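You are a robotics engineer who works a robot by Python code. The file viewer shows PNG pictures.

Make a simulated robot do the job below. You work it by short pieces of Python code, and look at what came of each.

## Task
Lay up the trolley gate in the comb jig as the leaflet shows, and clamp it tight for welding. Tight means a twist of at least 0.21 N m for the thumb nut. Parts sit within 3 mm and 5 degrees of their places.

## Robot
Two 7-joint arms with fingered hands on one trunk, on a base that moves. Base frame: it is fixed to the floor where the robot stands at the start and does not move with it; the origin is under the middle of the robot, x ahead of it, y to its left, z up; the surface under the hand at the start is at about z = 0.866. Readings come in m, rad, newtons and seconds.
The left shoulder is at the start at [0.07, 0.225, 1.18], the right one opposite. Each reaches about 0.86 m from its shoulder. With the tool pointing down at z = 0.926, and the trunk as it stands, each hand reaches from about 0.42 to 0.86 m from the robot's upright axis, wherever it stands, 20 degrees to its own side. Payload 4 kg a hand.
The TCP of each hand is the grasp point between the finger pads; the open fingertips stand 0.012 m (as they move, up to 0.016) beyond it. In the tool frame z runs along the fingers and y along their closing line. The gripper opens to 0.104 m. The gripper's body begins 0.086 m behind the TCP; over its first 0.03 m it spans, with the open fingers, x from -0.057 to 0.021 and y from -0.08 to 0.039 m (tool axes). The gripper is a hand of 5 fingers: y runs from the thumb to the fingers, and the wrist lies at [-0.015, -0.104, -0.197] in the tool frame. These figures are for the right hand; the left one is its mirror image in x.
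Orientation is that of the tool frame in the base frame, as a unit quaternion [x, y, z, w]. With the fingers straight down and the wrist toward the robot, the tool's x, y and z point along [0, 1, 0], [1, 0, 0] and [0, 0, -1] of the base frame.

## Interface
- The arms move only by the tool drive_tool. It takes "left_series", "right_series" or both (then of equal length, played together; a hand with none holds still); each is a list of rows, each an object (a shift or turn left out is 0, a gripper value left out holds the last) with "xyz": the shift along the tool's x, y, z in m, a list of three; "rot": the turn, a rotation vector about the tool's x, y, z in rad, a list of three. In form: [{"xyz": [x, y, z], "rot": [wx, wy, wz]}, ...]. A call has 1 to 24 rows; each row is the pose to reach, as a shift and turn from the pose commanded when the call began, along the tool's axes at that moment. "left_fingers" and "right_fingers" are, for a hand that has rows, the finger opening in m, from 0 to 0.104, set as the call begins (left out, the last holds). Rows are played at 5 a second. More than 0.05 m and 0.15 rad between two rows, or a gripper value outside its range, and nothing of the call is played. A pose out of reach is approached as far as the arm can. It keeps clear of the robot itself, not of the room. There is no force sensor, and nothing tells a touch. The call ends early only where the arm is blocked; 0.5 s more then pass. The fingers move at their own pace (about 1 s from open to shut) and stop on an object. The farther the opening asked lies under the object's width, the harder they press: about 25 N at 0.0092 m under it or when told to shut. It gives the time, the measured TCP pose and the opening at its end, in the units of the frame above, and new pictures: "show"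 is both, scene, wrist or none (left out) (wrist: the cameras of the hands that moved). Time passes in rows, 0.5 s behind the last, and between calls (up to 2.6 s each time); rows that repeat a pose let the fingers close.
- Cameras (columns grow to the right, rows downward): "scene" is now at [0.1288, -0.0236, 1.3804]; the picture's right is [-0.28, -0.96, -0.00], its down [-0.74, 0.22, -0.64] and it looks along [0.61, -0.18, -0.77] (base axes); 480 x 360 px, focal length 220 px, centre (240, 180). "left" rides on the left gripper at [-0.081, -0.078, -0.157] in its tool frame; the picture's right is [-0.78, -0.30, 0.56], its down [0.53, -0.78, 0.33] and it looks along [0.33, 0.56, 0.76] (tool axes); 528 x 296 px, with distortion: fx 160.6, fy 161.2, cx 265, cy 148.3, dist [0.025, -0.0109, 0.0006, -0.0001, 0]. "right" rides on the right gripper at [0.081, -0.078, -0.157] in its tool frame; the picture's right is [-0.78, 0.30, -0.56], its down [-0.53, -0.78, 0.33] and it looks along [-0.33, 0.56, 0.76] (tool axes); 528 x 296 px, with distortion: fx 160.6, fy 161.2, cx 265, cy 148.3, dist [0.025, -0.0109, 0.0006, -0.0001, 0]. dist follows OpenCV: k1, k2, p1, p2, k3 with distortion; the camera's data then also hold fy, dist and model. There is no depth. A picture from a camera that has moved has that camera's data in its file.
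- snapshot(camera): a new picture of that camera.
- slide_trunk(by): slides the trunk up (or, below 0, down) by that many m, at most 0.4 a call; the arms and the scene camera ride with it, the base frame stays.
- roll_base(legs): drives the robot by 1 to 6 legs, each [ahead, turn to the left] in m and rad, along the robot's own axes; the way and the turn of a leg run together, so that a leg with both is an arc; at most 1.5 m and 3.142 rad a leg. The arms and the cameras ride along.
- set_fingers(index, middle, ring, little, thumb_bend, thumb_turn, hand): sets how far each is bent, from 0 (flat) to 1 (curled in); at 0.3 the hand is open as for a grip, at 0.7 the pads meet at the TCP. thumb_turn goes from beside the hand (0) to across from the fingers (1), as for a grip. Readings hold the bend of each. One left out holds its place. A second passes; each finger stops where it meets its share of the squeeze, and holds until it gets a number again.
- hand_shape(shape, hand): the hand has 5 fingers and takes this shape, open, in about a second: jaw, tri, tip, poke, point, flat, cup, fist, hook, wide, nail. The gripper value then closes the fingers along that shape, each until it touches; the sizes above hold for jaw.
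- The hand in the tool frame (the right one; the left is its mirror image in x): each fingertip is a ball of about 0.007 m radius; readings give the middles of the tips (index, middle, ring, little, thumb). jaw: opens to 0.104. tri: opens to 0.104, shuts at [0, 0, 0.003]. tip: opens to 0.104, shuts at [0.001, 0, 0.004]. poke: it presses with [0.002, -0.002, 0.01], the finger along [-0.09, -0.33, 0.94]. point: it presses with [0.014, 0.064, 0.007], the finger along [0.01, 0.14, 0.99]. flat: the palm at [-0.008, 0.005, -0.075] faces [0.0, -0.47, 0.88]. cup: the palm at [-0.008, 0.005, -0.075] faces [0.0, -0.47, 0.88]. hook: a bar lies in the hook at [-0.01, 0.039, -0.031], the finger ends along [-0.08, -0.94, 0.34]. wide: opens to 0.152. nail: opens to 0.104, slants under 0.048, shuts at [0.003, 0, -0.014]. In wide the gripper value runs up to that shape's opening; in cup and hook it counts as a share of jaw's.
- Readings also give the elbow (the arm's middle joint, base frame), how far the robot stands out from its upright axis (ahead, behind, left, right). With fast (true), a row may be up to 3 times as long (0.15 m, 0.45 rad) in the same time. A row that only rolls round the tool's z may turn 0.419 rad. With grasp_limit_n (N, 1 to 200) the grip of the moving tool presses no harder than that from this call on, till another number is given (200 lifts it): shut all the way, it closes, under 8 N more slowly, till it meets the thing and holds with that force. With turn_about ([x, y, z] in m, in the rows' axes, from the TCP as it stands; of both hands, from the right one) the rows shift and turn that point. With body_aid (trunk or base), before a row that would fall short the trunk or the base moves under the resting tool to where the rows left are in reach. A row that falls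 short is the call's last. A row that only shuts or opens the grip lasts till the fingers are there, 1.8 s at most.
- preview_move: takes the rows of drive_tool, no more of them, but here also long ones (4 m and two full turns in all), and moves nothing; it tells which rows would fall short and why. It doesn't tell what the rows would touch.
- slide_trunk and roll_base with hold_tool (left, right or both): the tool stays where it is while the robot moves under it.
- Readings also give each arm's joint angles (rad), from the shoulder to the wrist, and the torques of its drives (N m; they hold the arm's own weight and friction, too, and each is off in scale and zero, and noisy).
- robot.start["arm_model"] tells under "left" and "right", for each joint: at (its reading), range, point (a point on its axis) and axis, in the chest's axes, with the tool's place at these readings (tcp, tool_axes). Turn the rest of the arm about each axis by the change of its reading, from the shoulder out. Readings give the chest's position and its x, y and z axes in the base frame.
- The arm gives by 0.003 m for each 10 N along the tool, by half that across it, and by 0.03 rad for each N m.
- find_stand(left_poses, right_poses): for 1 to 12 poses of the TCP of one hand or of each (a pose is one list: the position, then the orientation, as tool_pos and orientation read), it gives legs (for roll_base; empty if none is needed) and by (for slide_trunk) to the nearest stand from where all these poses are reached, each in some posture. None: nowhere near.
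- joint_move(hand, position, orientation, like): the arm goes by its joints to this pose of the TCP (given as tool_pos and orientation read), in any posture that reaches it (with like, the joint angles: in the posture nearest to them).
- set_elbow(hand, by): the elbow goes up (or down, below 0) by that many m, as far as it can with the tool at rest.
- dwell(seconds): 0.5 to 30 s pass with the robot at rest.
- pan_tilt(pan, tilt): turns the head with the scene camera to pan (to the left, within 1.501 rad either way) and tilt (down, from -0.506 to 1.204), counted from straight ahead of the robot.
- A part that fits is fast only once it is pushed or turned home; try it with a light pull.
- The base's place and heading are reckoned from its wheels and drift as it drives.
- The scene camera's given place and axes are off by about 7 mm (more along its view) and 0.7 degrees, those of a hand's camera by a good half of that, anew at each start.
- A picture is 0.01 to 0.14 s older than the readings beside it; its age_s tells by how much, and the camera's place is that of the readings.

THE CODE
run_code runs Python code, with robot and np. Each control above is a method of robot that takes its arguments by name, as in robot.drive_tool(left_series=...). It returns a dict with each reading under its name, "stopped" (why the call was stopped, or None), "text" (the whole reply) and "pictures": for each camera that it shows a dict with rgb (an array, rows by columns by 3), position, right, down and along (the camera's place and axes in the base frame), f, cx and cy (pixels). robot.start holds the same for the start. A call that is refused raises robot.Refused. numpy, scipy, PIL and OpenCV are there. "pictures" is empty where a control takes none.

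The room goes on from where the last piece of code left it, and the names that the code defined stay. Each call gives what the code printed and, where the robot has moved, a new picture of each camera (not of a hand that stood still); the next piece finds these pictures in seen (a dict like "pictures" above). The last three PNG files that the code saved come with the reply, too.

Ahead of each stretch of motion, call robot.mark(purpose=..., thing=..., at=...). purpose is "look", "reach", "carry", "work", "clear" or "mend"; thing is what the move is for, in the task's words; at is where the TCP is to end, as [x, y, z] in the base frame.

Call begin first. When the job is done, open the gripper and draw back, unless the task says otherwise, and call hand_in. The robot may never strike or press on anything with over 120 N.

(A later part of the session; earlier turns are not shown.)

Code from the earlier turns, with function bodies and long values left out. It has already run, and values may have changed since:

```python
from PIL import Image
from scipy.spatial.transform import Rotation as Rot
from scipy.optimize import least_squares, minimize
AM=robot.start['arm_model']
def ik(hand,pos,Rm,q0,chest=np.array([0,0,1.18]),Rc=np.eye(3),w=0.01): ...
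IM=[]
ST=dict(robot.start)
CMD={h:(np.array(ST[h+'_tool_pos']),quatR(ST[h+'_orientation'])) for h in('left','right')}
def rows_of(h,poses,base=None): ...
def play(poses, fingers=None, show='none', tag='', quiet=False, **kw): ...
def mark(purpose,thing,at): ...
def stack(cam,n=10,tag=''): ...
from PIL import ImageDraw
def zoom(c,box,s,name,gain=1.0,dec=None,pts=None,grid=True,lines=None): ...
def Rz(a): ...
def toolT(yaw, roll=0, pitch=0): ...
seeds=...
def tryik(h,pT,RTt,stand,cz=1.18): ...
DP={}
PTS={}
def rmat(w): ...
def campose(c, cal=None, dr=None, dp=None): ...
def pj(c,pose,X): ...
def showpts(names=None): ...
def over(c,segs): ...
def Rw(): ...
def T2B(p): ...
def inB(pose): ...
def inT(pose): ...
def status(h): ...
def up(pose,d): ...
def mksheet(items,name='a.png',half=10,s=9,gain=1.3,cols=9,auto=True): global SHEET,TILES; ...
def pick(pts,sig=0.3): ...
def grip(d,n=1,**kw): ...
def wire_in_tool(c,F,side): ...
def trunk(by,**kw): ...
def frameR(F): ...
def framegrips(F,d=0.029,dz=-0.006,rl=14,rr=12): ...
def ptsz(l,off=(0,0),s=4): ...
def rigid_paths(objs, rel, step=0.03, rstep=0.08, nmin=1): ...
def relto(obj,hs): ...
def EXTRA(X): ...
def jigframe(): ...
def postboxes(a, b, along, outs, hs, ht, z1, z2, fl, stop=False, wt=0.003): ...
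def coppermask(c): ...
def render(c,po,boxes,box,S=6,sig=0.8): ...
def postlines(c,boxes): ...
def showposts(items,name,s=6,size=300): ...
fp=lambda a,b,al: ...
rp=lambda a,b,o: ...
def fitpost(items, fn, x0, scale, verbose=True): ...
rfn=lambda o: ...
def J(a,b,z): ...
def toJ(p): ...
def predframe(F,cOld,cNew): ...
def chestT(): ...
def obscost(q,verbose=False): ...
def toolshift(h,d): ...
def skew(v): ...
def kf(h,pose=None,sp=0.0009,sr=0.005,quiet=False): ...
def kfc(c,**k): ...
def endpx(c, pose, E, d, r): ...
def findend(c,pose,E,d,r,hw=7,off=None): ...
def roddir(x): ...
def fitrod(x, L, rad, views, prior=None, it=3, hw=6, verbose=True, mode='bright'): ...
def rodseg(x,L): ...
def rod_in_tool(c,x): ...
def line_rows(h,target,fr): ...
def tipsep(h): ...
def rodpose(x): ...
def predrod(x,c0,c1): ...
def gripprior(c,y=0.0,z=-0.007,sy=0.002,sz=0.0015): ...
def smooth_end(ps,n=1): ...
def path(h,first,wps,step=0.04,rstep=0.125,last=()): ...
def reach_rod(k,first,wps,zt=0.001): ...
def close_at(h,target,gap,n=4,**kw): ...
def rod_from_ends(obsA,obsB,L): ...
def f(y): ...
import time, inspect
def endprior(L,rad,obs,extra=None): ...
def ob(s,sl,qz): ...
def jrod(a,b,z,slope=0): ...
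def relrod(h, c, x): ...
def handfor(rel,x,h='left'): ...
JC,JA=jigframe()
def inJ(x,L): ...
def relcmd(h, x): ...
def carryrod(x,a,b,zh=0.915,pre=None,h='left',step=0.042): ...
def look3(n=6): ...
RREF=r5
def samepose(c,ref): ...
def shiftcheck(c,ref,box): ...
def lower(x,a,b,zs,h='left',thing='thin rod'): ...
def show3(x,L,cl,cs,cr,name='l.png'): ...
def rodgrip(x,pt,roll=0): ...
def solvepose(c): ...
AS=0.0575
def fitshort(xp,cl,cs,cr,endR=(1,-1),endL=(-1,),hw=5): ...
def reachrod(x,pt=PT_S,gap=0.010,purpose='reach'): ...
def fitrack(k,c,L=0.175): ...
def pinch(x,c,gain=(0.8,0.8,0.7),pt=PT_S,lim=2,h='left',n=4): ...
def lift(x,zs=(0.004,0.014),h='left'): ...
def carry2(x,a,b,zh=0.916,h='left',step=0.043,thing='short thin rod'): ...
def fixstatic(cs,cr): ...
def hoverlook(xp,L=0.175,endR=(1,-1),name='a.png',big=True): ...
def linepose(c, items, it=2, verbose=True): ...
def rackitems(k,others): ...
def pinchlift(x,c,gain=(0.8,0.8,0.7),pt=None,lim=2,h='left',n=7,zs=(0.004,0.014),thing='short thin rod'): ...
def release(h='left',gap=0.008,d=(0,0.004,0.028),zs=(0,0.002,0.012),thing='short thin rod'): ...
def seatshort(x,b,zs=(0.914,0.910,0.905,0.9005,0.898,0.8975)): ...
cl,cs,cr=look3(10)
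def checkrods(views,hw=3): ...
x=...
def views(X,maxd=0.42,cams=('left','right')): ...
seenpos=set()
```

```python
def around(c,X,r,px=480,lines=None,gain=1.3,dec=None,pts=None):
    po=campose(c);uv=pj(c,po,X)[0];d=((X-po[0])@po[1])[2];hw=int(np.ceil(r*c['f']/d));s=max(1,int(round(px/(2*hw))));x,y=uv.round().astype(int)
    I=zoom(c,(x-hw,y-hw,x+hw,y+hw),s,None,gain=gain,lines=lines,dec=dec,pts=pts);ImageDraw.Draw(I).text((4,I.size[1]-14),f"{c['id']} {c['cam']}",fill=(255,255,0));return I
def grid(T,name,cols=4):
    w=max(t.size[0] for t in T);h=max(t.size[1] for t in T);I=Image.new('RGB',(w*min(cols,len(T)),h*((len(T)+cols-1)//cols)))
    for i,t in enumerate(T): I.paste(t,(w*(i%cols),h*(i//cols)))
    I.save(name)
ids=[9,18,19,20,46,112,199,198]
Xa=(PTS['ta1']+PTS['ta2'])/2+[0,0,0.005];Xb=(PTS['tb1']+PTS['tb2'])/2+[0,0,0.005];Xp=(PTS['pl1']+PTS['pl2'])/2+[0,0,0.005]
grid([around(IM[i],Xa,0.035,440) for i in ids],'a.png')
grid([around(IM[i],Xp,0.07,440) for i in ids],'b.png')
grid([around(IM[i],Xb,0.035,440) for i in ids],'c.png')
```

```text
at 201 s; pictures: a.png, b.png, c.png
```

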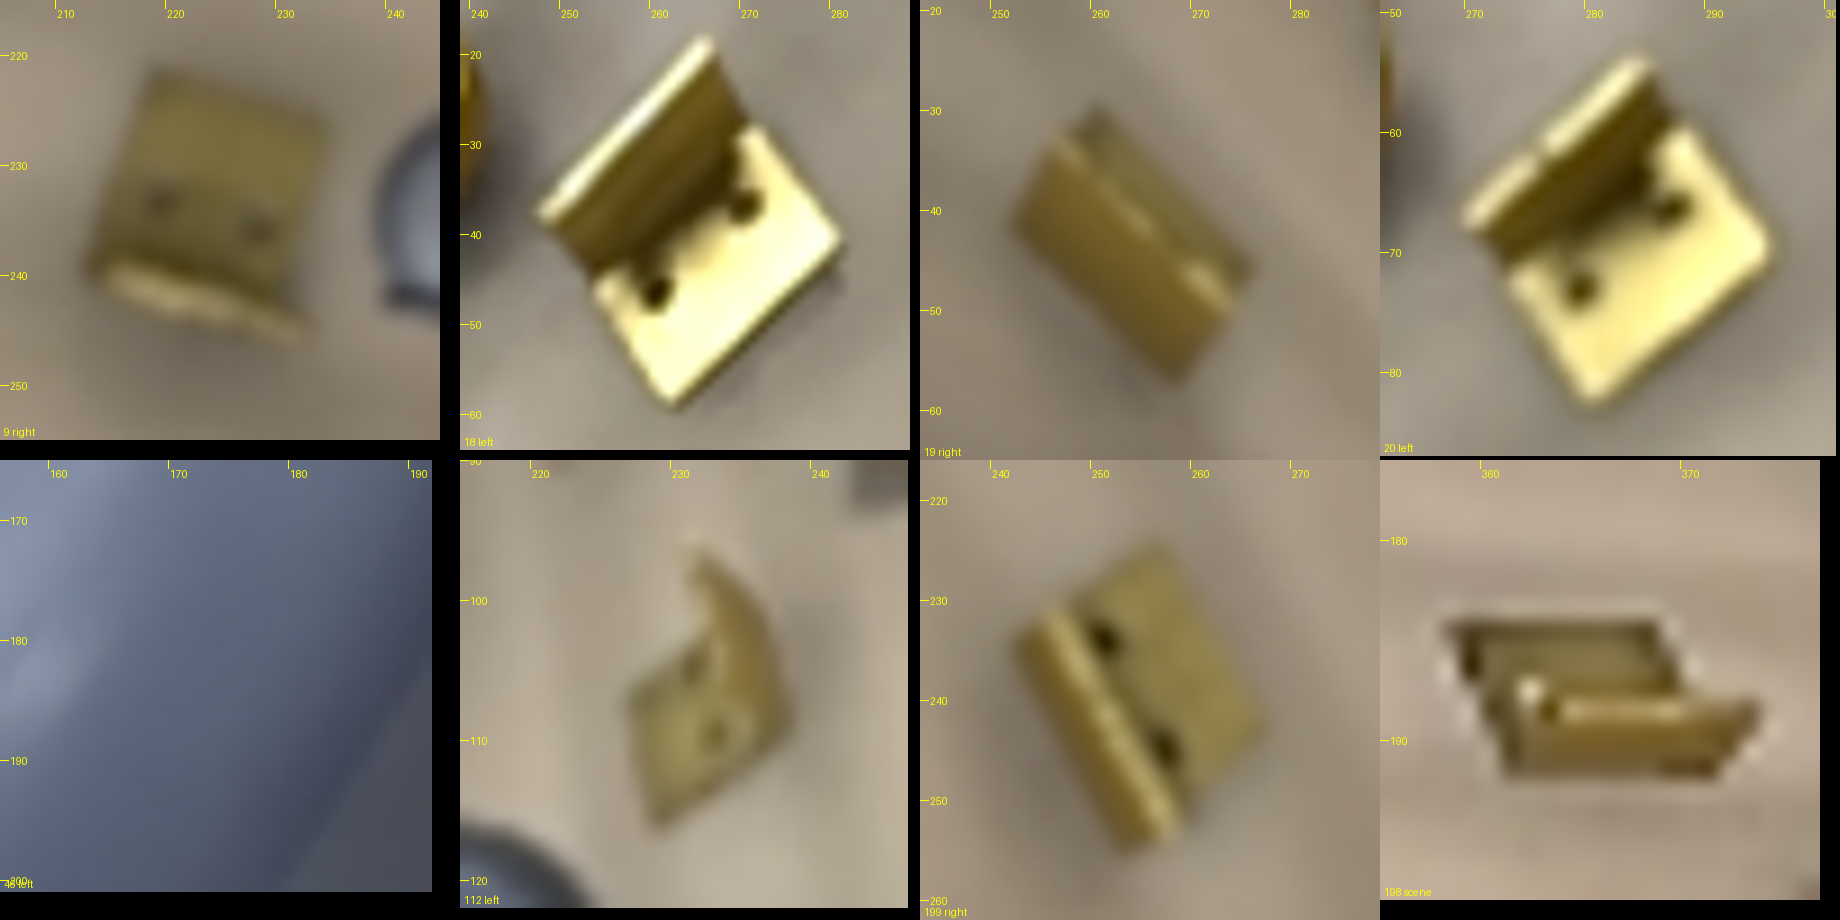

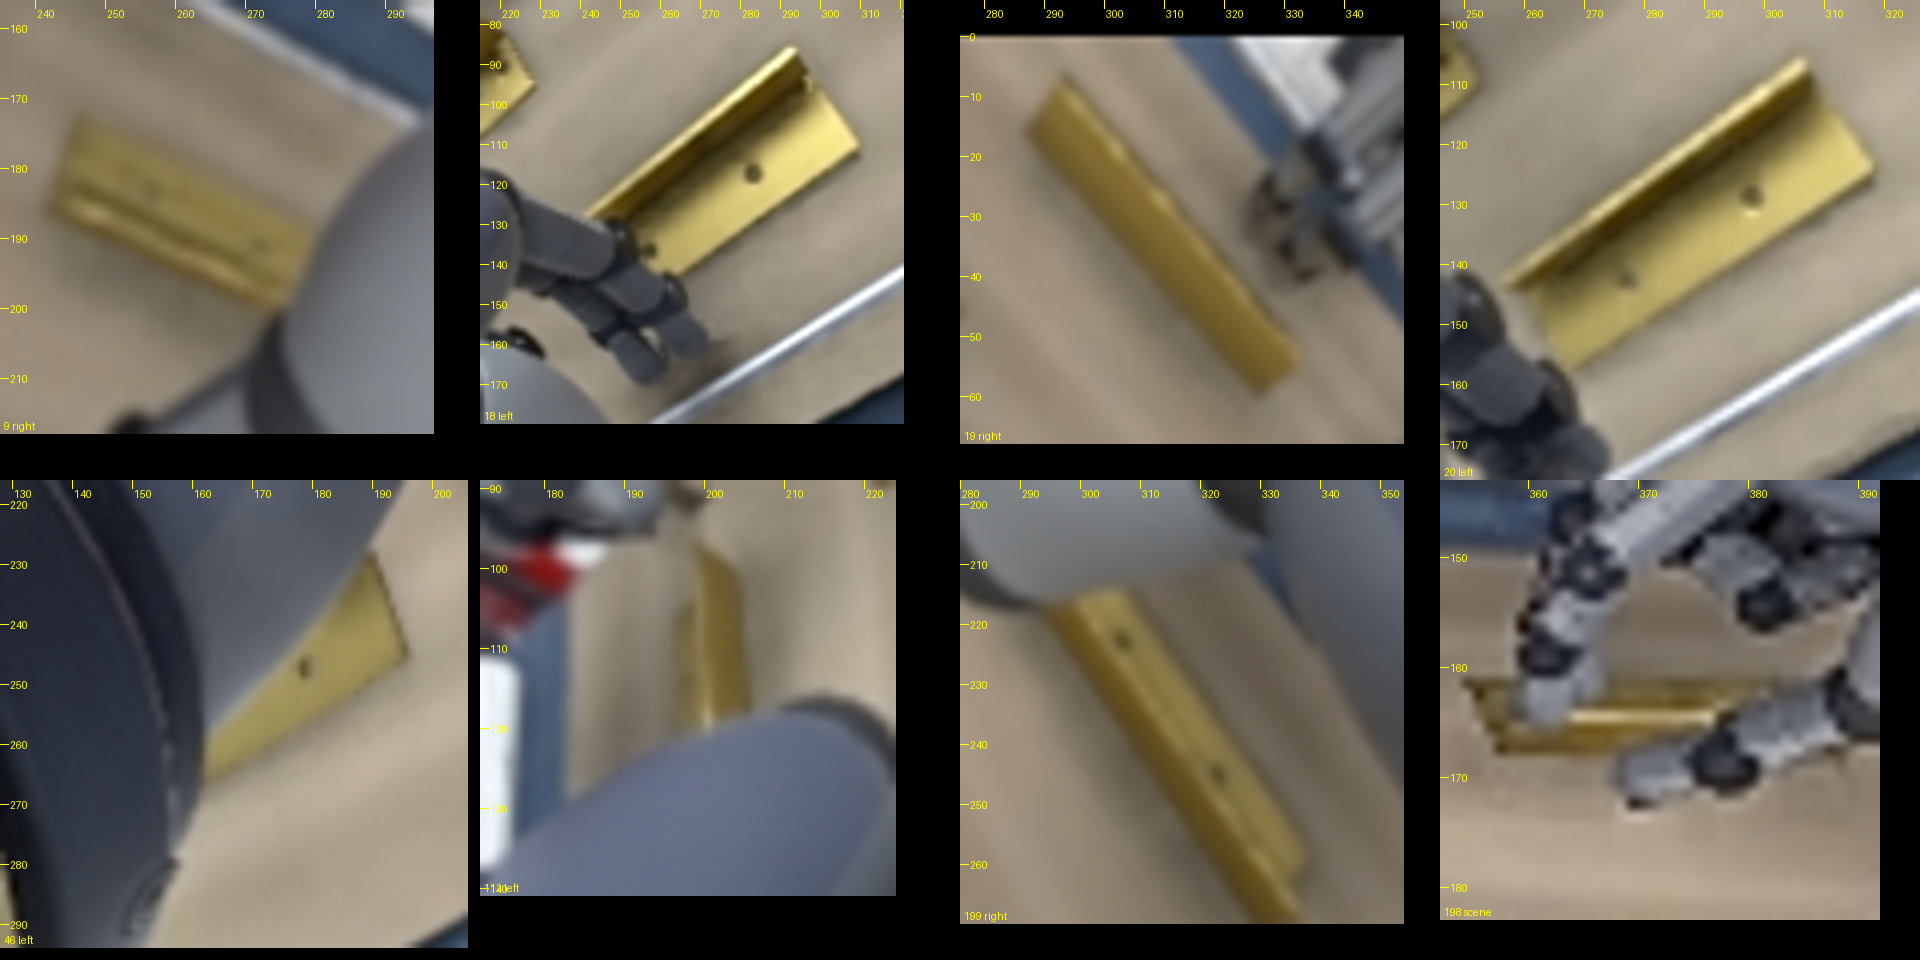

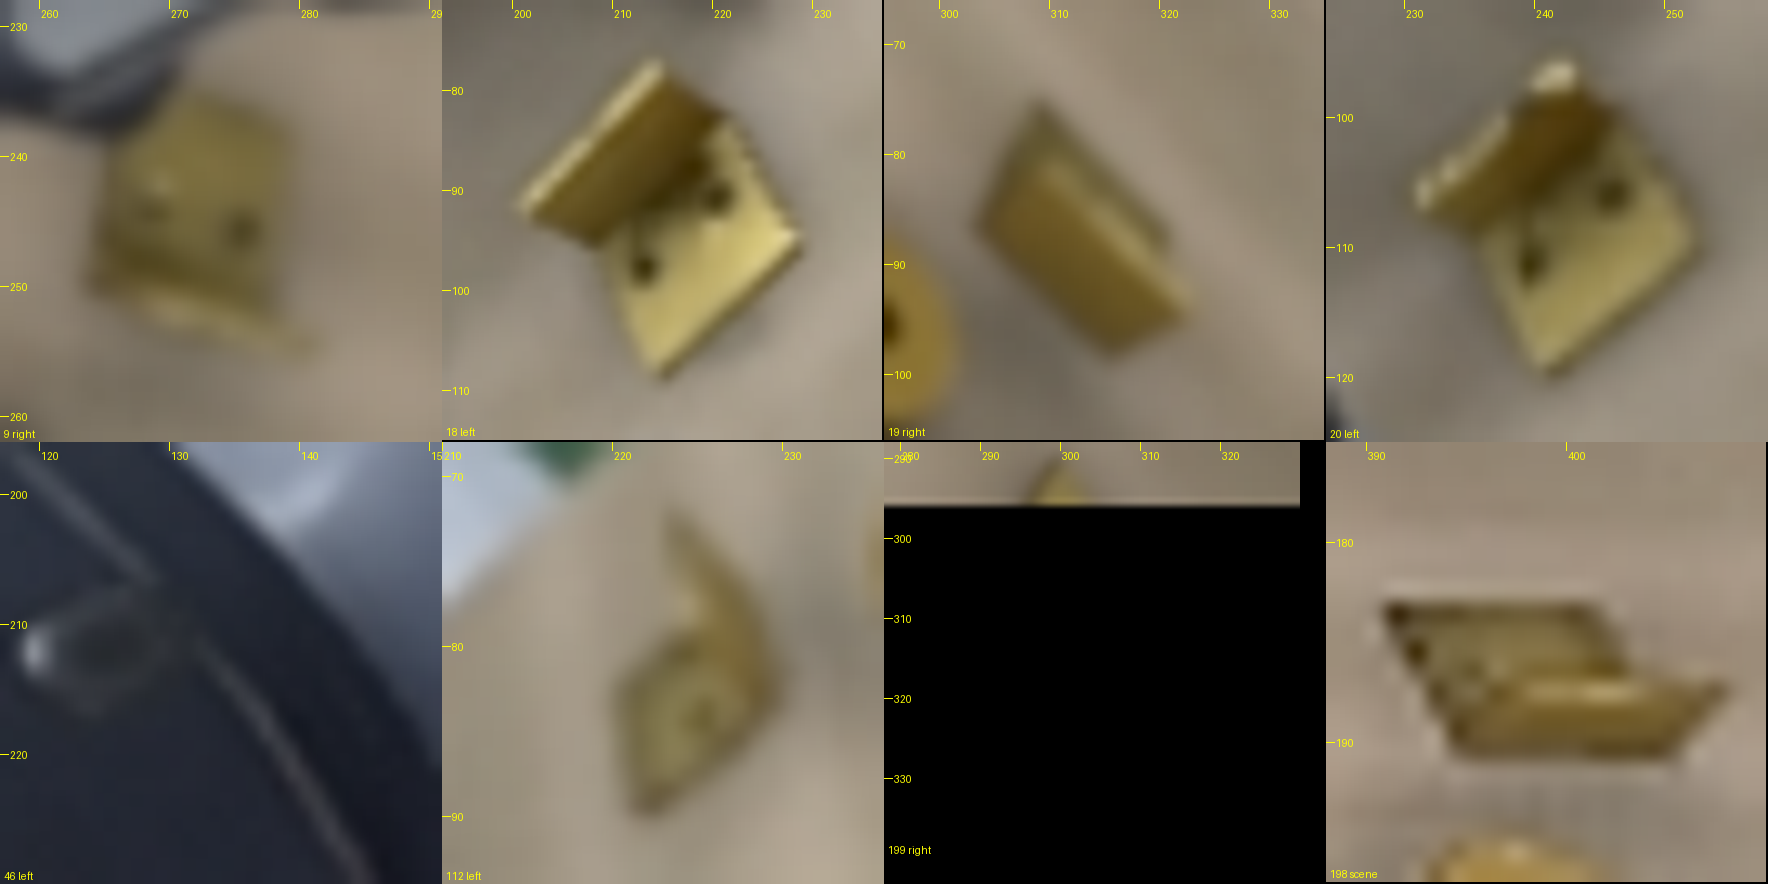

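```python
def Lpts(D):
    W_,xf,xb,t,tl,H,hs=D;P={}
    for s,n in((1,'L'),(-1,'R')):
        y=s*W_/2
        P['fb'+n]=[-xf,y,-t];P['bb'+n]=[xb,y,-t];P['bt'+n]=[xb,y,0];P['in'+n]=[-xf+tl,y,0];P['ti'+n]=[-xf+tl,y,H-t];P['tf'+n]=[-xf,y,H-t];P['tc'+n]=[-xf+tl/2,y,H-t];P['h'+n]=[0,s*hs/2,0]
    return {k:np.array(v) for k,v in P.items()}
def Lsegs(D,pose,holer=0.002):
    P=Lpts(D);o,R=pose;S=[];ring=['fb','bb','bt','in','ti','tf']
    for n in'LR':
        S+=[(P[a+n],P[b+n]) for a,b in zip(ring,ring[1:]+ring[:1])]
        th=np.linspace(0,2*np.pi,9);C=[P['h'+n]+holer*np.array([np.cos(t),np.sin(t),0]) for t in th];S+=list(zip(C[:-1],C[1:]))
    S+=[(P[a+'L'],P[a+'R']) for a in ring]
    return [(o+R@a,o+R@b) for a,b in S]
obs={18:dict(tcR=(248.1,37.6),tcL=(266.6,18.7),btR=(262.3,58.7),btL=(281.4,40.4),inR=(253.9,46),inL=(271.9,28),hR=(260.7,46.4),hL=(270.5,36.7)),
20:dict(tcR=(270.5,67.2),tcL=(284.75,54.3),btR=(280.7,82.5),btL=(295.6,69.5),inR=(273.7,72.5),inL=(288.4,59.6),hR=(279.6,73),hL=(287.4,66.4)),
19:dict(fbL=(251.8,41.2),fbR=(268.5,57.8),tfL=(256.8,33),tfR=(273.8,50.6),btL=(260.8,29.4),btR=(276.6,46)),
199:dict(fbL=(242.2,234.5),fbR=(253.6,255.8),btL=(256.8,224),btR=(268.2,242.7),tcL=(246.2,231.2),tcR=(257.8,253.4),hL=(251.3,233.8),hR=(257.4,244.8)),
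112:dict(btR=(226.8,106.6),bbL=(229.1,116.4),fbL=(239.1,109.3),tcR=(231.9,96.3),hL=(233.2,109.5))}
def f(y):
    D=y[4:];P=Lpts(D);R=Rz(y[3]);r=[]
    for i,d in obs.items():
        c=IM[i];po=campose(c)
        for k,uv in d.items(): r+=list(pj(c,po,y[:3]+R@P[k])[0]-uv)
    return np.r_[np.array(r)/0.4,(y[2]-y[7]-0.8565)/0.0007,(y[7]-y[8])/0.001]
s=least_squares(f,[0.6015,-0.495,0.860,0,0.034,0.012,0.02,0.003,0.003,0.02,0.018],loss='soft_l1',x_scale=[.001]*3+[1]+[.001]*7)
print(np.round(s.x*1000,1),np.round(s.fun*0.4,1))
DT=s.x[4:];TA=(s.x[:3],Rz(s.x[3]))
grid([around(IM[i],Xa,0.035,440,lines=over(IM[i],Lsegs(DT,TA))) for i in [9,18,19,20,112,199,198]],'a.png')
```

```text
[ 601.3 -494.8  860.5 -407.9   33.3   13.    17.2    1.9    2.4   16.6   17.8] [ 0.2  0.6  0.1  0.4 -0.1 -0.4 -0.5  0.2 -0.  -0.5 -0.4 -0.2  0.3 -0.   0.1  0.2 -0.2  0.4  0.3 -0.1 -0.   0.1  0.   0.5  0.  -0.5 -0.4 -0.2 -0.
  0.1 -0.  -0.  -0.2  0.4 -0.  -0.  -0.5 -0.1  0.2 -0.1 -0.2  0.1 -0.1 -0.4 -0.4  0.  -0.4  0.2 -0.  -0.3 -0.2  0.4  0.1 -0.3  0.6 -0.3  0.   0.3
  0.   0.3 -0.2  0.2 -0.1  0.2 -0.3  0.  -0.7 -0.3  0.2  0.3  1.2 -0.2]
at 201 s; pictures: a.png
```

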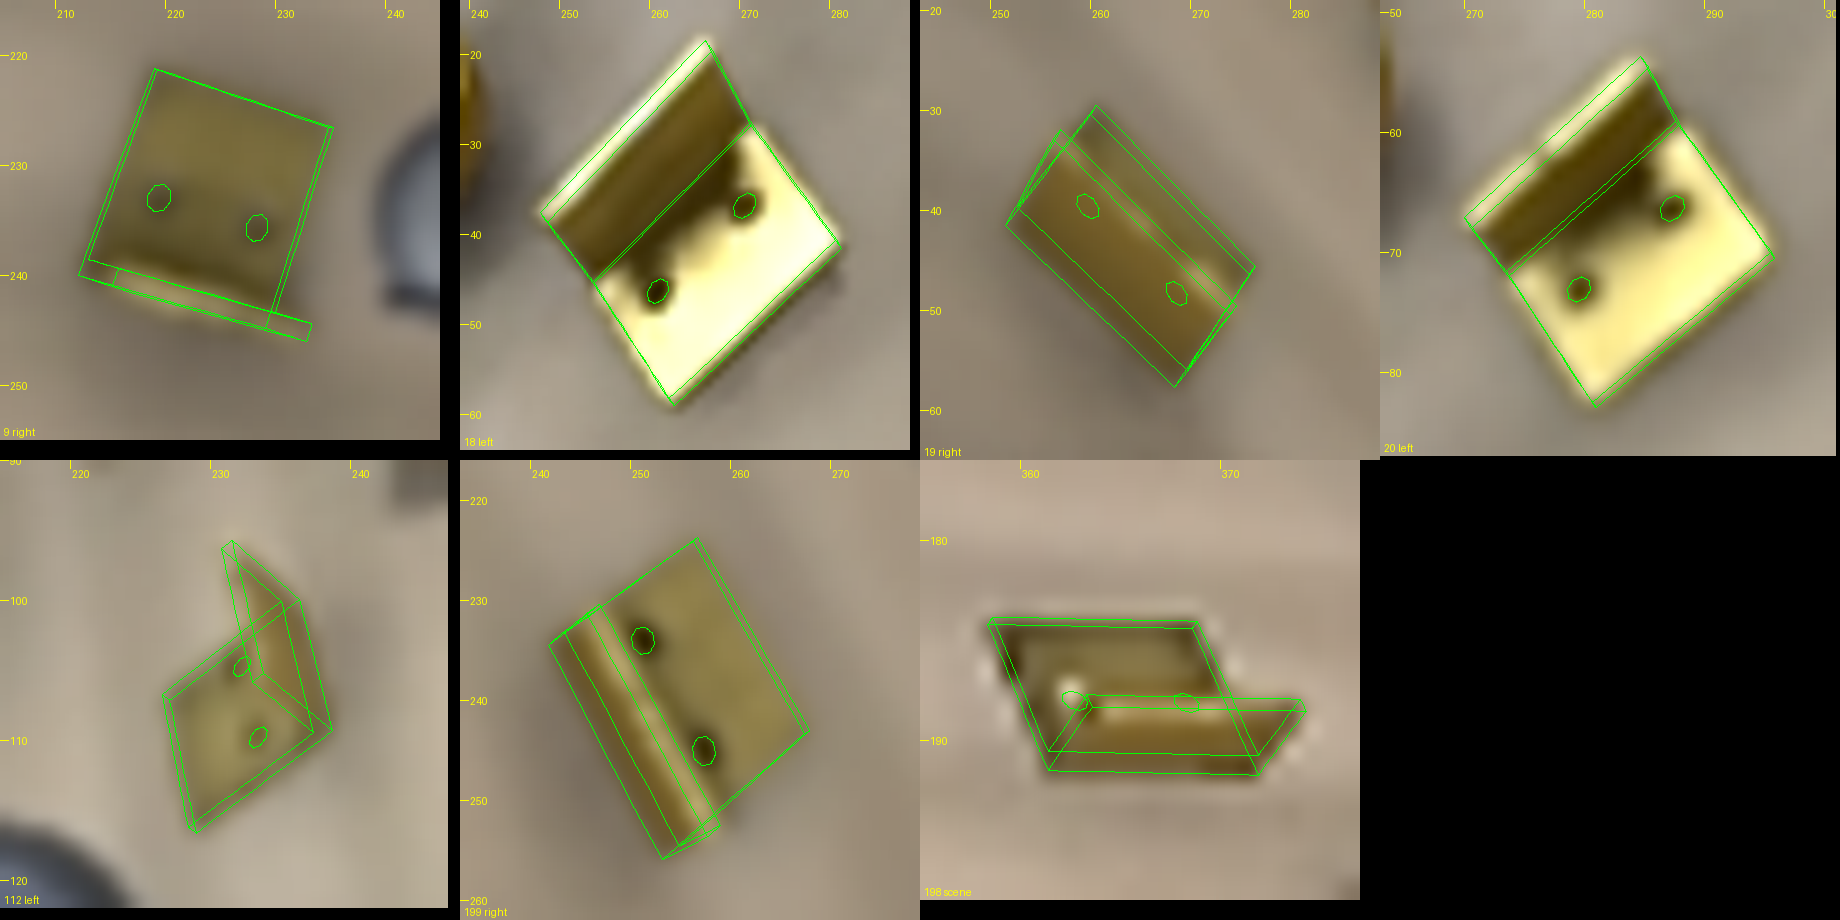

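```python
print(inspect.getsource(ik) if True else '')
for h in('right',):
    print(AM[h]['range'])
def bestik(h,pT,RTt,stand,cz,q0=None):
    Rc=Rz(stand[2]);ch=np.array([stand[0],stand[1],cz]);best=None
    for s in ([q0] if q0 is not None else seeds):
        q,e,er=ik(h,np.array(pT),RTt,s,ch,Rc);lo,hi=np.array(AM[h]['range']).T;mg=np.minimum(q-lo,hi-q).min();sc=e*100+er*10-min(mg,0.4)
        if best is None or sc<best[0]: best=(sc,q,e,er,mg)
    return best
poses={'tabA':((0.5895,-0.4948,0.874),0),'tabB':((0.596,-0.603,0.874),2),'plL':(J(-0.145,0.068,0.912),0),'plR':(J(-0.145,-0.068,0.912),0),'plate':((0.699,-0.553,0.874),0),'plP':(J(0.023,0,0.915),0),'barB':((0.797,-0.135,0.88),0)}
for stand,cz in(((0.033,-0.082,-22.5),1.225),((0.033,-0.082,-22.5),1.30),((0.033,-0.082,0),1.225),((0.033,-0.082,0),1.28),((0.033,-0.082,10),1.28)):
    print(stand,cz)
    for k,(p,yaw) in poses.items(): print('  ',k,tryik('right',p,toolT(yaw),stand,cz))
```

```text
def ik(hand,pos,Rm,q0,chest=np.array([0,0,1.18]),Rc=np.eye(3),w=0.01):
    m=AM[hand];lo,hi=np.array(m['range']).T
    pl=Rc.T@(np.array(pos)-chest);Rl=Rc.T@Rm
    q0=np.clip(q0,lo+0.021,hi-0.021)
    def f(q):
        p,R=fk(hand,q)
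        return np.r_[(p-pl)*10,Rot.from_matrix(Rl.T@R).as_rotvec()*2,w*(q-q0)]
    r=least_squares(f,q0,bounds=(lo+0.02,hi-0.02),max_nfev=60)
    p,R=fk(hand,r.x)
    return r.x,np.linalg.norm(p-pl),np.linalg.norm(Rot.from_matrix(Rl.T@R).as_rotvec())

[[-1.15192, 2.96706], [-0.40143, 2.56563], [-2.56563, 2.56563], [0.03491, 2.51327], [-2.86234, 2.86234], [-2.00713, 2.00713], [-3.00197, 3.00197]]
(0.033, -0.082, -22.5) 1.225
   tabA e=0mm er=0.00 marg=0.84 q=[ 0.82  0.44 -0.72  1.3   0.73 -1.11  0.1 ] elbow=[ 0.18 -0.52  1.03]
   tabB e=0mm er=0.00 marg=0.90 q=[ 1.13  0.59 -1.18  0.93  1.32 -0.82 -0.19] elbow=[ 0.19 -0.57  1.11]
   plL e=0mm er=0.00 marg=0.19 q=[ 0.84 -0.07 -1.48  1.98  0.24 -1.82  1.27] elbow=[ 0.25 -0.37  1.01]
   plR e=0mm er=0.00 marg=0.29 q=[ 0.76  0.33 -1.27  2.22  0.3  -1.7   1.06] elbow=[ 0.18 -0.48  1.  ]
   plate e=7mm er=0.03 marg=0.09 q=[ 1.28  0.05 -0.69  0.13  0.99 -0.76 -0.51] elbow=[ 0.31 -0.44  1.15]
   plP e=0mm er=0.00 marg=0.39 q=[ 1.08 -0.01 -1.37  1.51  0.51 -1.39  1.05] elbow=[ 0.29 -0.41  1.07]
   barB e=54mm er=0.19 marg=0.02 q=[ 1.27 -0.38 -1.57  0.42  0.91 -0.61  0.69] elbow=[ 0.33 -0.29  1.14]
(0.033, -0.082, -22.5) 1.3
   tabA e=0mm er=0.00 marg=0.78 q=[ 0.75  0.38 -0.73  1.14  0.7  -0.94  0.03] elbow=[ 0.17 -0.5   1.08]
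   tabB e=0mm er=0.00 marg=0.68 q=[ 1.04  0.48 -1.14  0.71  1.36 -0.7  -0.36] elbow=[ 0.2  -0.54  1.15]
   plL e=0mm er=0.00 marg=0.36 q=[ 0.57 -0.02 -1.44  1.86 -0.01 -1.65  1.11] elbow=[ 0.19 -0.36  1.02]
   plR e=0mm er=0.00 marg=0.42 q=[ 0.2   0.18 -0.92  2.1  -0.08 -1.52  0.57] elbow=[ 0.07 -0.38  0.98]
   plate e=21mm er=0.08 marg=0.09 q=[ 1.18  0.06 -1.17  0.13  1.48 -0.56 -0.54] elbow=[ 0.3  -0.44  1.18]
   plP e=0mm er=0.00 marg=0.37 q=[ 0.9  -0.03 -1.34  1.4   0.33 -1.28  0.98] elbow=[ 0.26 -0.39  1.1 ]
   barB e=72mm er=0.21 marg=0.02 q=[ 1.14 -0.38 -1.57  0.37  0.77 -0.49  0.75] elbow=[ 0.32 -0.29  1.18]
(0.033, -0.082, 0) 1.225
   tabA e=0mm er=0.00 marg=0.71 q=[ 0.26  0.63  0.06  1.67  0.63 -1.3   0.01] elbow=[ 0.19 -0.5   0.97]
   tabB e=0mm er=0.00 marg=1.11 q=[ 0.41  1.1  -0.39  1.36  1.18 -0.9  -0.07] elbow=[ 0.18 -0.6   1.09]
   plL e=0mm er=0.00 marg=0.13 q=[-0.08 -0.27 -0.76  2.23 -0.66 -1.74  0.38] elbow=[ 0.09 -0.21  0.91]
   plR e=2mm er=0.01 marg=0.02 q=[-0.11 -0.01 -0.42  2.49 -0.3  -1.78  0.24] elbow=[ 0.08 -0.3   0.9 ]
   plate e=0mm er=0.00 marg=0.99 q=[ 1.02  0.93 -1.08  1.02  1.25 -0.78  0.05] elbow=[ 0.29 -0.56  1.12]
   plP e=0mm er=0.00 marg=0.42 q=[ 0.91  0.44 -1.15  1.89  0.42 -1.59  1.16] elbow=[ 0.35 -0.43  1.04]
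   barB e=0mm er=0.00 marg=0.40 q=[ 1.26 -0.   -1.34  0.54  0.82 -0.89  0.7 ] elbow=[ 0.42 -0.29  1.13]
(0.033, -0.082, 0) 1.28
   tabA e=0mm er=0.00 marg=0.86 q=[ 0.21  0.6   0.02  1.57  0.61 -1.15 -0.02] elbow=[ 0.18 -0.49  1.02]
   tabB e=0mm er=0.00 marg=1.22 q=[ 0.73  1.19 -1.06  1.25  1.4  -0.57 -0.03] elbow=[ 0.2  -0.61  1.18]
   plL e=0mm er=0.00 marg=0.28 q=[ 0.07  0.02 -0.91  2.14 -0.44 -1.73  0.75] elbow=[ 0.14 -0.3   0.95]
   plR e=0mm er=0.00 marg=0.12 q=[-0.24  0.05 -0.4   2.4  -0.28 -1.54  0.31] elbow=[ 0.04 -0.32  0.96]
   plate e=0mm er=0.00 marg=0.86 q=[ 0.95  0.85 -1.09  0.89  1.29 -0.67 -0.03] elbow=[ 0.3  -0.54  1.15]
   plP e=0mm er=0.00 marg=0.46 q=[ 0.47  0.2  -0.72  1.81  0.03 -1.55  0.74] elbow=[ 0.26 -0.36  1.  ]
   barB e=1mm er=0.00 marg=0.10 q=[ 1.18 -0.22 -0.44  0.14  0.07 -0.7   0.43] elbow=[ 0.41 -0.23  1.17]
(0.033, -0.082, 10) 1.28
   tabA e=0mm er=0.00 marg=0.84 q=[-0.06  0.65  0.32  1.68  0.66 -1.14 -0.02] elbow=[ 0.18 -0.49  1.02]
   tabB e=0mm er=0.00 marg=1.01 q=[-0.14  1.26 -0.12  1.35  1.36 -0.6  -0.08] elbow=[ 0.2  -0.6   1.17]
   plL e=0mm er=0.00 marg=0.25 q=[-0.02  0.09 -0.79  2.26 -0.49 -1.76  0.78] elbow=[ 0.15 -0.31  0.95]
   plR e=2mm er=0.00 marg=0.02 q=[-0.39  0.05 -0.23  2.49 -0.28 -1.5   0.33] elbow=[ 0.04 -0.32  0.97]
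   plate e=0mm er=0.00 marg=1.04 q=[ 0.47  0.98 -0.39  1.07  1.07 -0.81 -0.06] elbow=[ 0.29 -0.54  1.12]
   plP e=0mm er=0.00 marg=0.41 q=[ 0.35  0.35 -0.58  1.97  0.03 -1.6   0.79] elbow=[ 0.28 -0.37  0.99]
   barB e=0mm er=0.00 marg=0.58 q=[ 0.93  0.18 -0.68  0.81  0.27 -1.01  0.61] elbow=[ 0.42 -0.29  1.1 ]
at 201 s; pictures: none, as the robot has not moved
```

```python
def fitL(obs,pose0,D0,freeD=False,flat=True,prior=None,sig=0.4):
    def un(y): return (y[:3],rmat(y[3:6])@pose0[1]),(y[6:] if freeD else D0)
    def f(y):
        (o,R),D=un(y);P=Lpts(D);r=[]
        for i,d in obs.items():
            c=IM[i];po=campose(c)
            for k,uv in d.items(): r+=list((pj(c,po,o+R@P[k])[0]-uv[:2])/(uv[2] if len(uv)>2 else sig))
        if flat: r+=list(R[:2,2]/0.002)
        if freeD: r+=[(D[3]-0.0022)/0.0005,(D[4]-0.0024)/0.0005]
        if prior: r+=list(prior((o,R)))
        return np.array(r)
    y0=np.r_[pose0[0],0,0,0,D0 if freeD else []]
    s=least_squares(f,y0,loss='soft_l1',x_scale=[.001]*3+[.02]*3+([.001]*7 if freeD else []))
    pose,D=un(s.x);print('o',np.round(pose[0]*1000,1),'rot deg',np.round(np.degrees(Rot.from_matrix(pose[1]).as_rotvec()),2),'D',np.round(np.array(D)*1000,1),'res',np.round(s.fun*sig,1).tolist())
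    return pose,D
TB,_=fitL({18:dict(tcR=(200.7,91.7),tcL=(214.5,77.3),bbR=(214.8,108.8),btL=(229,95),hR=(213.2,97.8),hL=(220.4,90.6)),20:dict(tcR=(231.1,106.2),tcL=(242.4,96.2),btR=(241,119.8),btL=(253,109.7),hR=(239.7,111.2),hL=(246,105.8)),19:dict(fbL=(302.9,86.7),fbR=(315.7,99.1),btL=(309.2,74.8),tfR=(323,94.2)),9:dict(hL=(269,243.9),hR=(275.5,245.7),fbL=(263.5,250.3))},(np.array([0.608,-0.603,0.8605]),np.eye(3)),DT)
PL,DPL=fitL({18:dict(tcL=(293.3,86),btL=(309.8,111.3),hL=(283.3,117.3),hR=(257.5,136.5)),20:dict(tcL=(306.8,106.2),tcR=(256.8,142.3),btL=(318.7,124.7),hL=(297.8,128.5),hR=(277.2,142.5)),19:dict(fbL=(287,15.7),tfL=(293.3,6.3),fbR=(326,59.7),tfR=(333,54)),199:dict(hL=(307.2,222.7),hR=(322.8,244.8),fbR=(329.4,270.9),btR=(338.1,258.3),tcR=(336.4,269.4))},(np.array([0.7126,-0.553,0.8608]),np.eye(3)),np.array([0.1,0.02,0.013,0.0022,0.0024,0.017,0.045]),freeD=True)
grid([around(IM[i],Xb,0.035,440,lines=over(IM[i],Lsegs(DT,TB))) for i in [9,18,112,198]]+[around(IM[i],Xp,0.07,440,lines=over(IM[i],Lsegs(DPL,PL))) for i in [9,20,112,199]],'a.png')
def lipgrip(pose,D,hz=0.0095,y0=0.0005):
    o,R=pose;Rt=R@toolT(0);pt=o+R@np.array([-D[1]+D[4]/2,0,hz]);return (pt-Rt@np.array([0,y0,0.0038]),Rt)
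GA=lipgrip(TA,DT);print(GA[0])
ps=path('right',[],[inB((GA[0]+[0,0.006,0.065],GA[1])),inB(up(GA,0.028))],last=[inB(up(GA,z)) for z in(0.012,0.004,0.001,0)],step=0.04,rstep=0.14);print(len(ps))
print(robot.preview_move(right_series=rows_of('right',ps))['text'][:300]);status('right')
showpts(['t1','t2','t3','t4','pinL','pinR']);print([np.round(toJ(PTS[n])*1000,1) for n in('t1','t2','t3','t4','pinL','pinR')])
```

```text
o [ 607.5 -602.6  860.8] rot deg [-0.01  0.    0.33] D [33.3 13.  17.2  1.9  2.4 16.6 17.8] res [0.2, 0.2, 0.0, 0.4, 0.1, -0.2, -1.0, 0.1, 0.1, -0.3, 0.2, -0.2, -0.4, 0.9, -0.1, 0.3, -0.3, 0.0, -0.5, 0.1, 0.2, -0.0, 0.1, -0.0, 0.0, -0.2, 0.1, -0.5, -0.3, -0.4, 0.0, 0.2, -0.5, 0.1, -0.3, 0.4, -0.1, 0.1, 0.0, 0.0]
o [ 712.3 -552.9  861.8] rot deg [ 0.01  0.   -1.39] D [107.8  19.8  13.6   2.    2.2  17.2  44.4] res [0.1, -0.0, 0.1, -0.3, -0.1, 0.1, -0.3, -0.5, -0.3, 0.5, -1.1, 0.0, -0.1, 0.1, 0.2, 0.4, 0.1, 0.1, -0.1, -0.3, -0.4, 0.2, -0.3, 0.1, -0.0, 0.0, 0.1, -0.1, -0.0, 0.3, -0.2, 0.0, 0.0, -0.4, 0.4, -0.4, 0.0, -0.0, -0.2, -0.1]
[ 0.5891 -0.4947  0.8738]
12
every row is in reach
right fingertips at the last pose, as now bent (base frame): [[0.489, -0.602, 0.868], [0.486, -0.619, 0.868], [0.462, -0.63, 0.928], [0.459, -0.641, 0.935], [0.459, -0.605, 0.87]]
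R t=201.4 T=[ 0.5922 -0.4482  0.9758] err_mm=[-1.1  0.3 -0.3] rot=[-0.001  0.006  0.003] gap=0.013 q=[1.243, 0.576, -1.218, 1.033, 2.049, -1.037, -0.84] tq=[18.56, 1.97, 7.14, 4.17, 0.81, 0.33, 0.06]
t1 [410.3 -56.6 900.6] [0.5 0.5 0.8]
t2 [410.2 -75.4 900.8] [0.5 0.5 0.8]
t3 [ 409.5 -192.9  901.3] [0.5 0.5 0.8]
t4 [ 409.3 -211.2  900.8] [0.5 0.5 0.8]
pinL [ 579.6 -112.2  906.2] [0.5 0.4 0.7]
pinR [ 579.5 -157.3  906.2] [0.5 0.4 0.8]
[array([-133.1,   77.4,  900.6]), array([-133.1,   58.6,  900.8]), array([-133.2,  -58.8,  901.3]), array([-133.3,  -77.1,  900.8]), array([ 36.5,  22.7, 906.2]), array([ 36.6, -22.4, 906.2])]
at 201 s; pictures: scene, a.png
```

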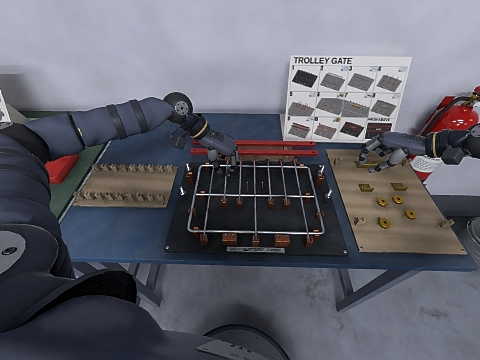

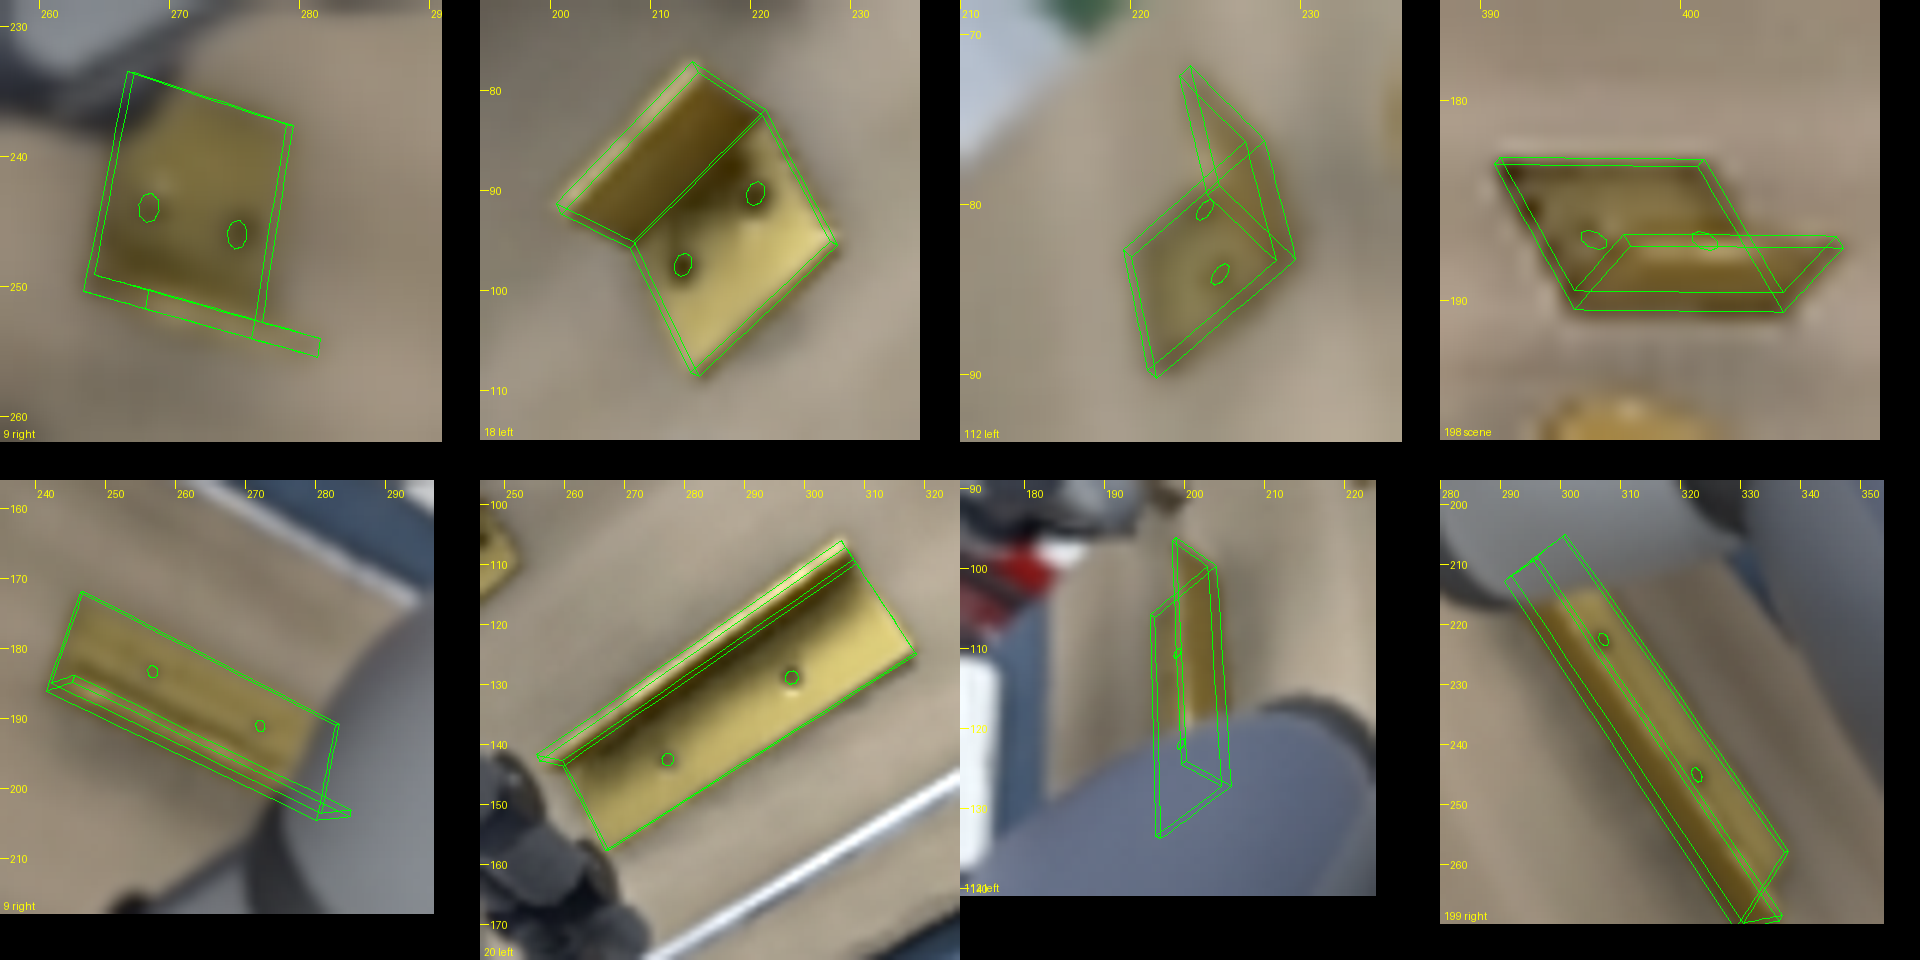

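```python
kfc(RREF)
ps=path('right',[],[inB((GA[0]+[0,0.006,0.065],GA[1])),inB(up(GA,0.028))],last=[inB(up(GA,z)) for z in(0.012,0.004,0.001,0)],step=0.04,rstep=0.14)
mark('reach','tab',T2B(GA[0]))
play({'right':ps},tag='tabA')
c=stack('right',8);cl=stack('left',8)
A=around(c,TA[0],0.045,800,lines=over(c,Lsegs(DT,TA)));B=around(cl,TA[0],0.06,800,lines=over(cl,Lsegs(DT,TA)));grid([A,B],'a.png')
zoom(c,(0,0,528,296),3,'r.png')
```

```text
right kf z [-0.4  0.  -0.5] [-1.4  6.   3.1] d [-0.2  0.  -0.2] [-0.4  1.7  0.9]
R t=204.2 T=[ 0.5882 -0.4971  0.8725] err_mm=[-0.9 -2.4 -1.3] rot=[-0.001  0.006  0.002] gap=0.013 q=[1.328, 0.627, -1.653, 1.306, 1.141, -0.71, 0.482] tq=[17.66, 1.1, 7.56, 2.42, -0.19, 0.57, 0.13]
at 204 s; pictures: scene, right, a.png, r.png
```

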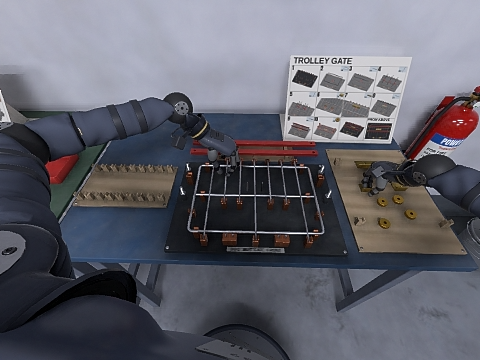

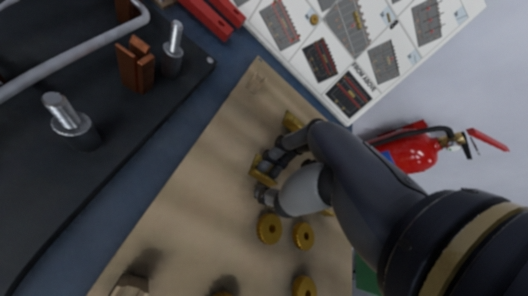

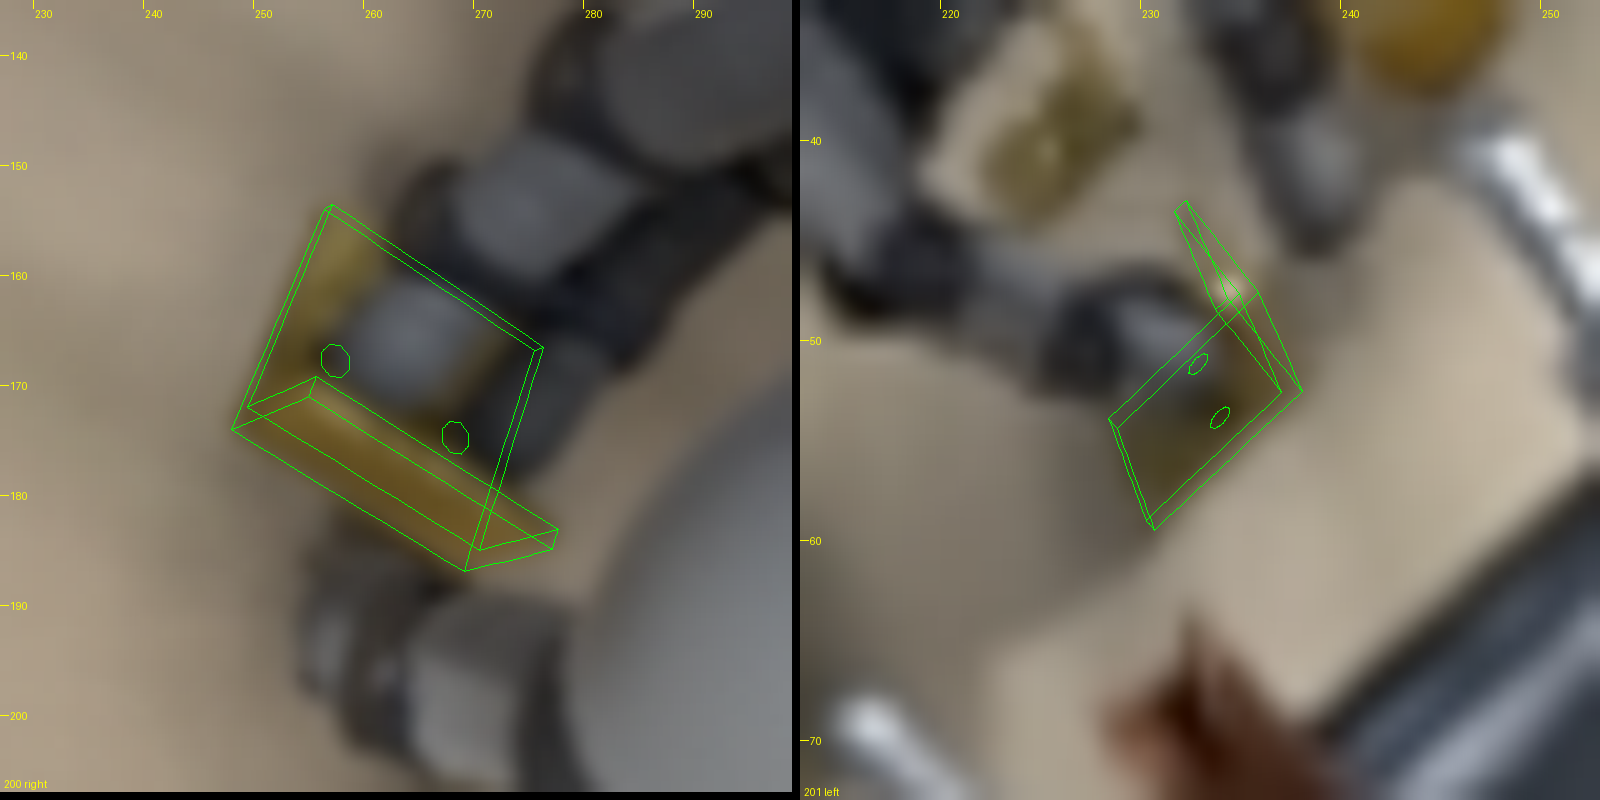

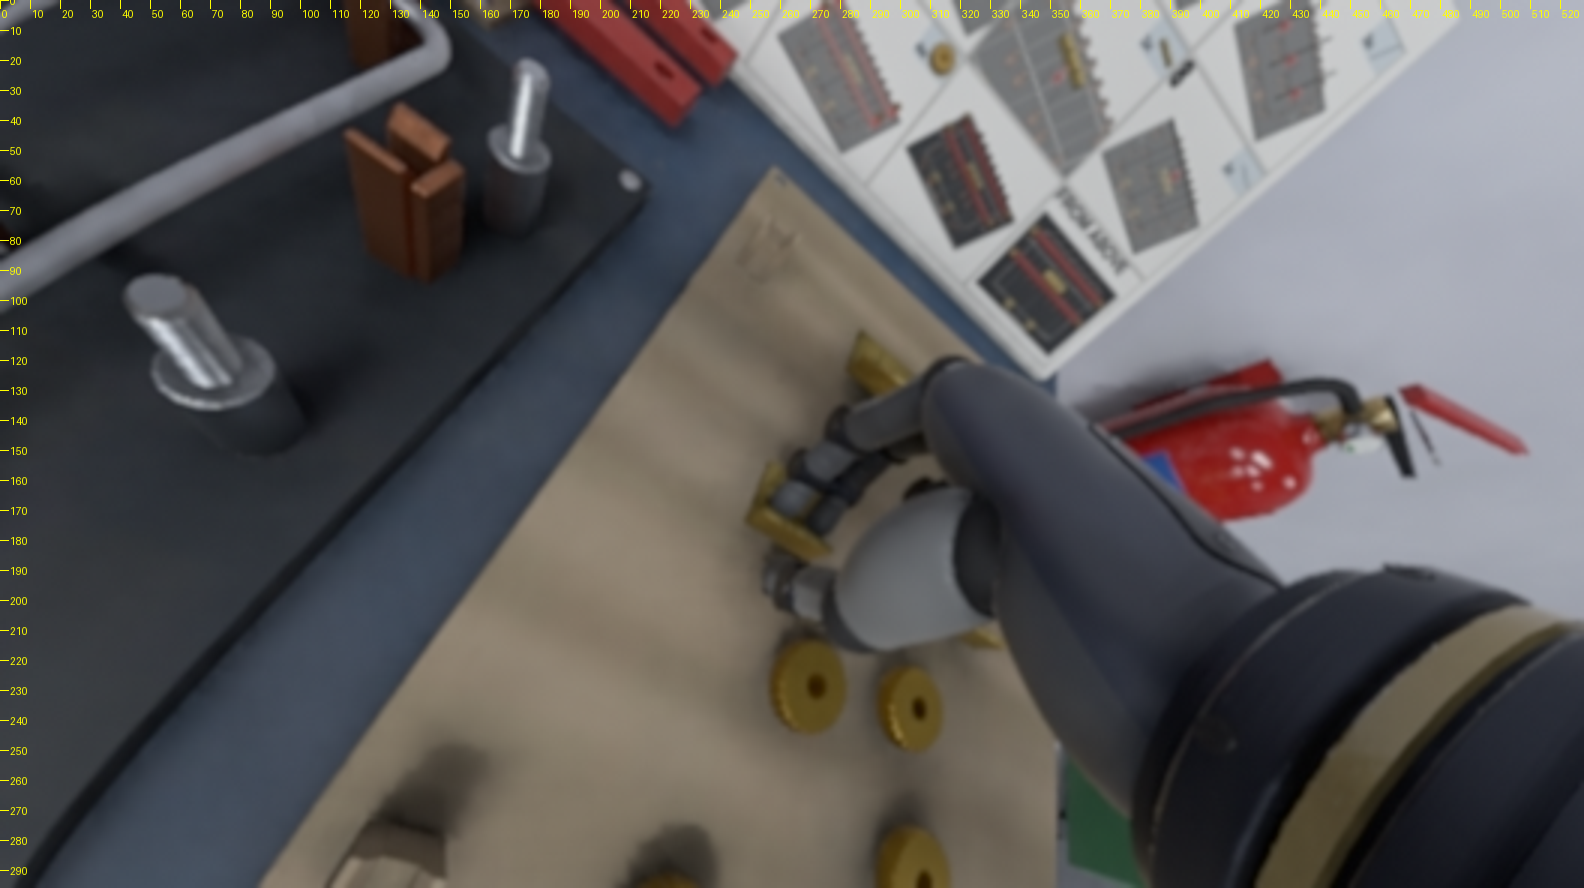

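```python
p,R=CMD['right'];p=p+Rw()@np.array([0.0004,0.001,0.0004])
mark('carry','tab',p+[0,0,0.016])
play({'right':[(p,R)]*4+[(p+[0,0,z],R) for z in(0.004,0.016)]},{'right':0.0},tag='tabA pinch',grasp_limit_n=10)
print(tipsep('right'),ST['right_fingertips'])
c2=stack('right',8);cl=stack('left',8);cs=stack('scene',8)
T1=(TA[0]+[0,0,0.016],TA[1])
grid([around(x,T1[0],0.04,620,lines=over(x,Lsegs(DT,T1))) for x in(c2,cl,cs)],'a.png')
```

```text
R t=205.9 T=[ 0.5895 -0.4926  0.8898] err_mm=[ 0.   1.1 -0.4] rot=[-0.001  0.006  0.002] gap=0.001 q=[1.351, 0.637, -1.641, 1.335, 1.148, -0.745, 0.489] tq=[17.64, 1.4, 8.14, 1.9, -0.14, 0.54, 0.06]
0.0132 [[0.0071, 0.0063, 0.0041], [-0.0075, 0.0067, 0.0031], [-0.0252, -0.0073, -0.061], [-0.0359, -0.0078, -0.0675], [-0.0005, -0.0067, 0.0015]]
at 206 s; pictures: scene, right, a.png
```

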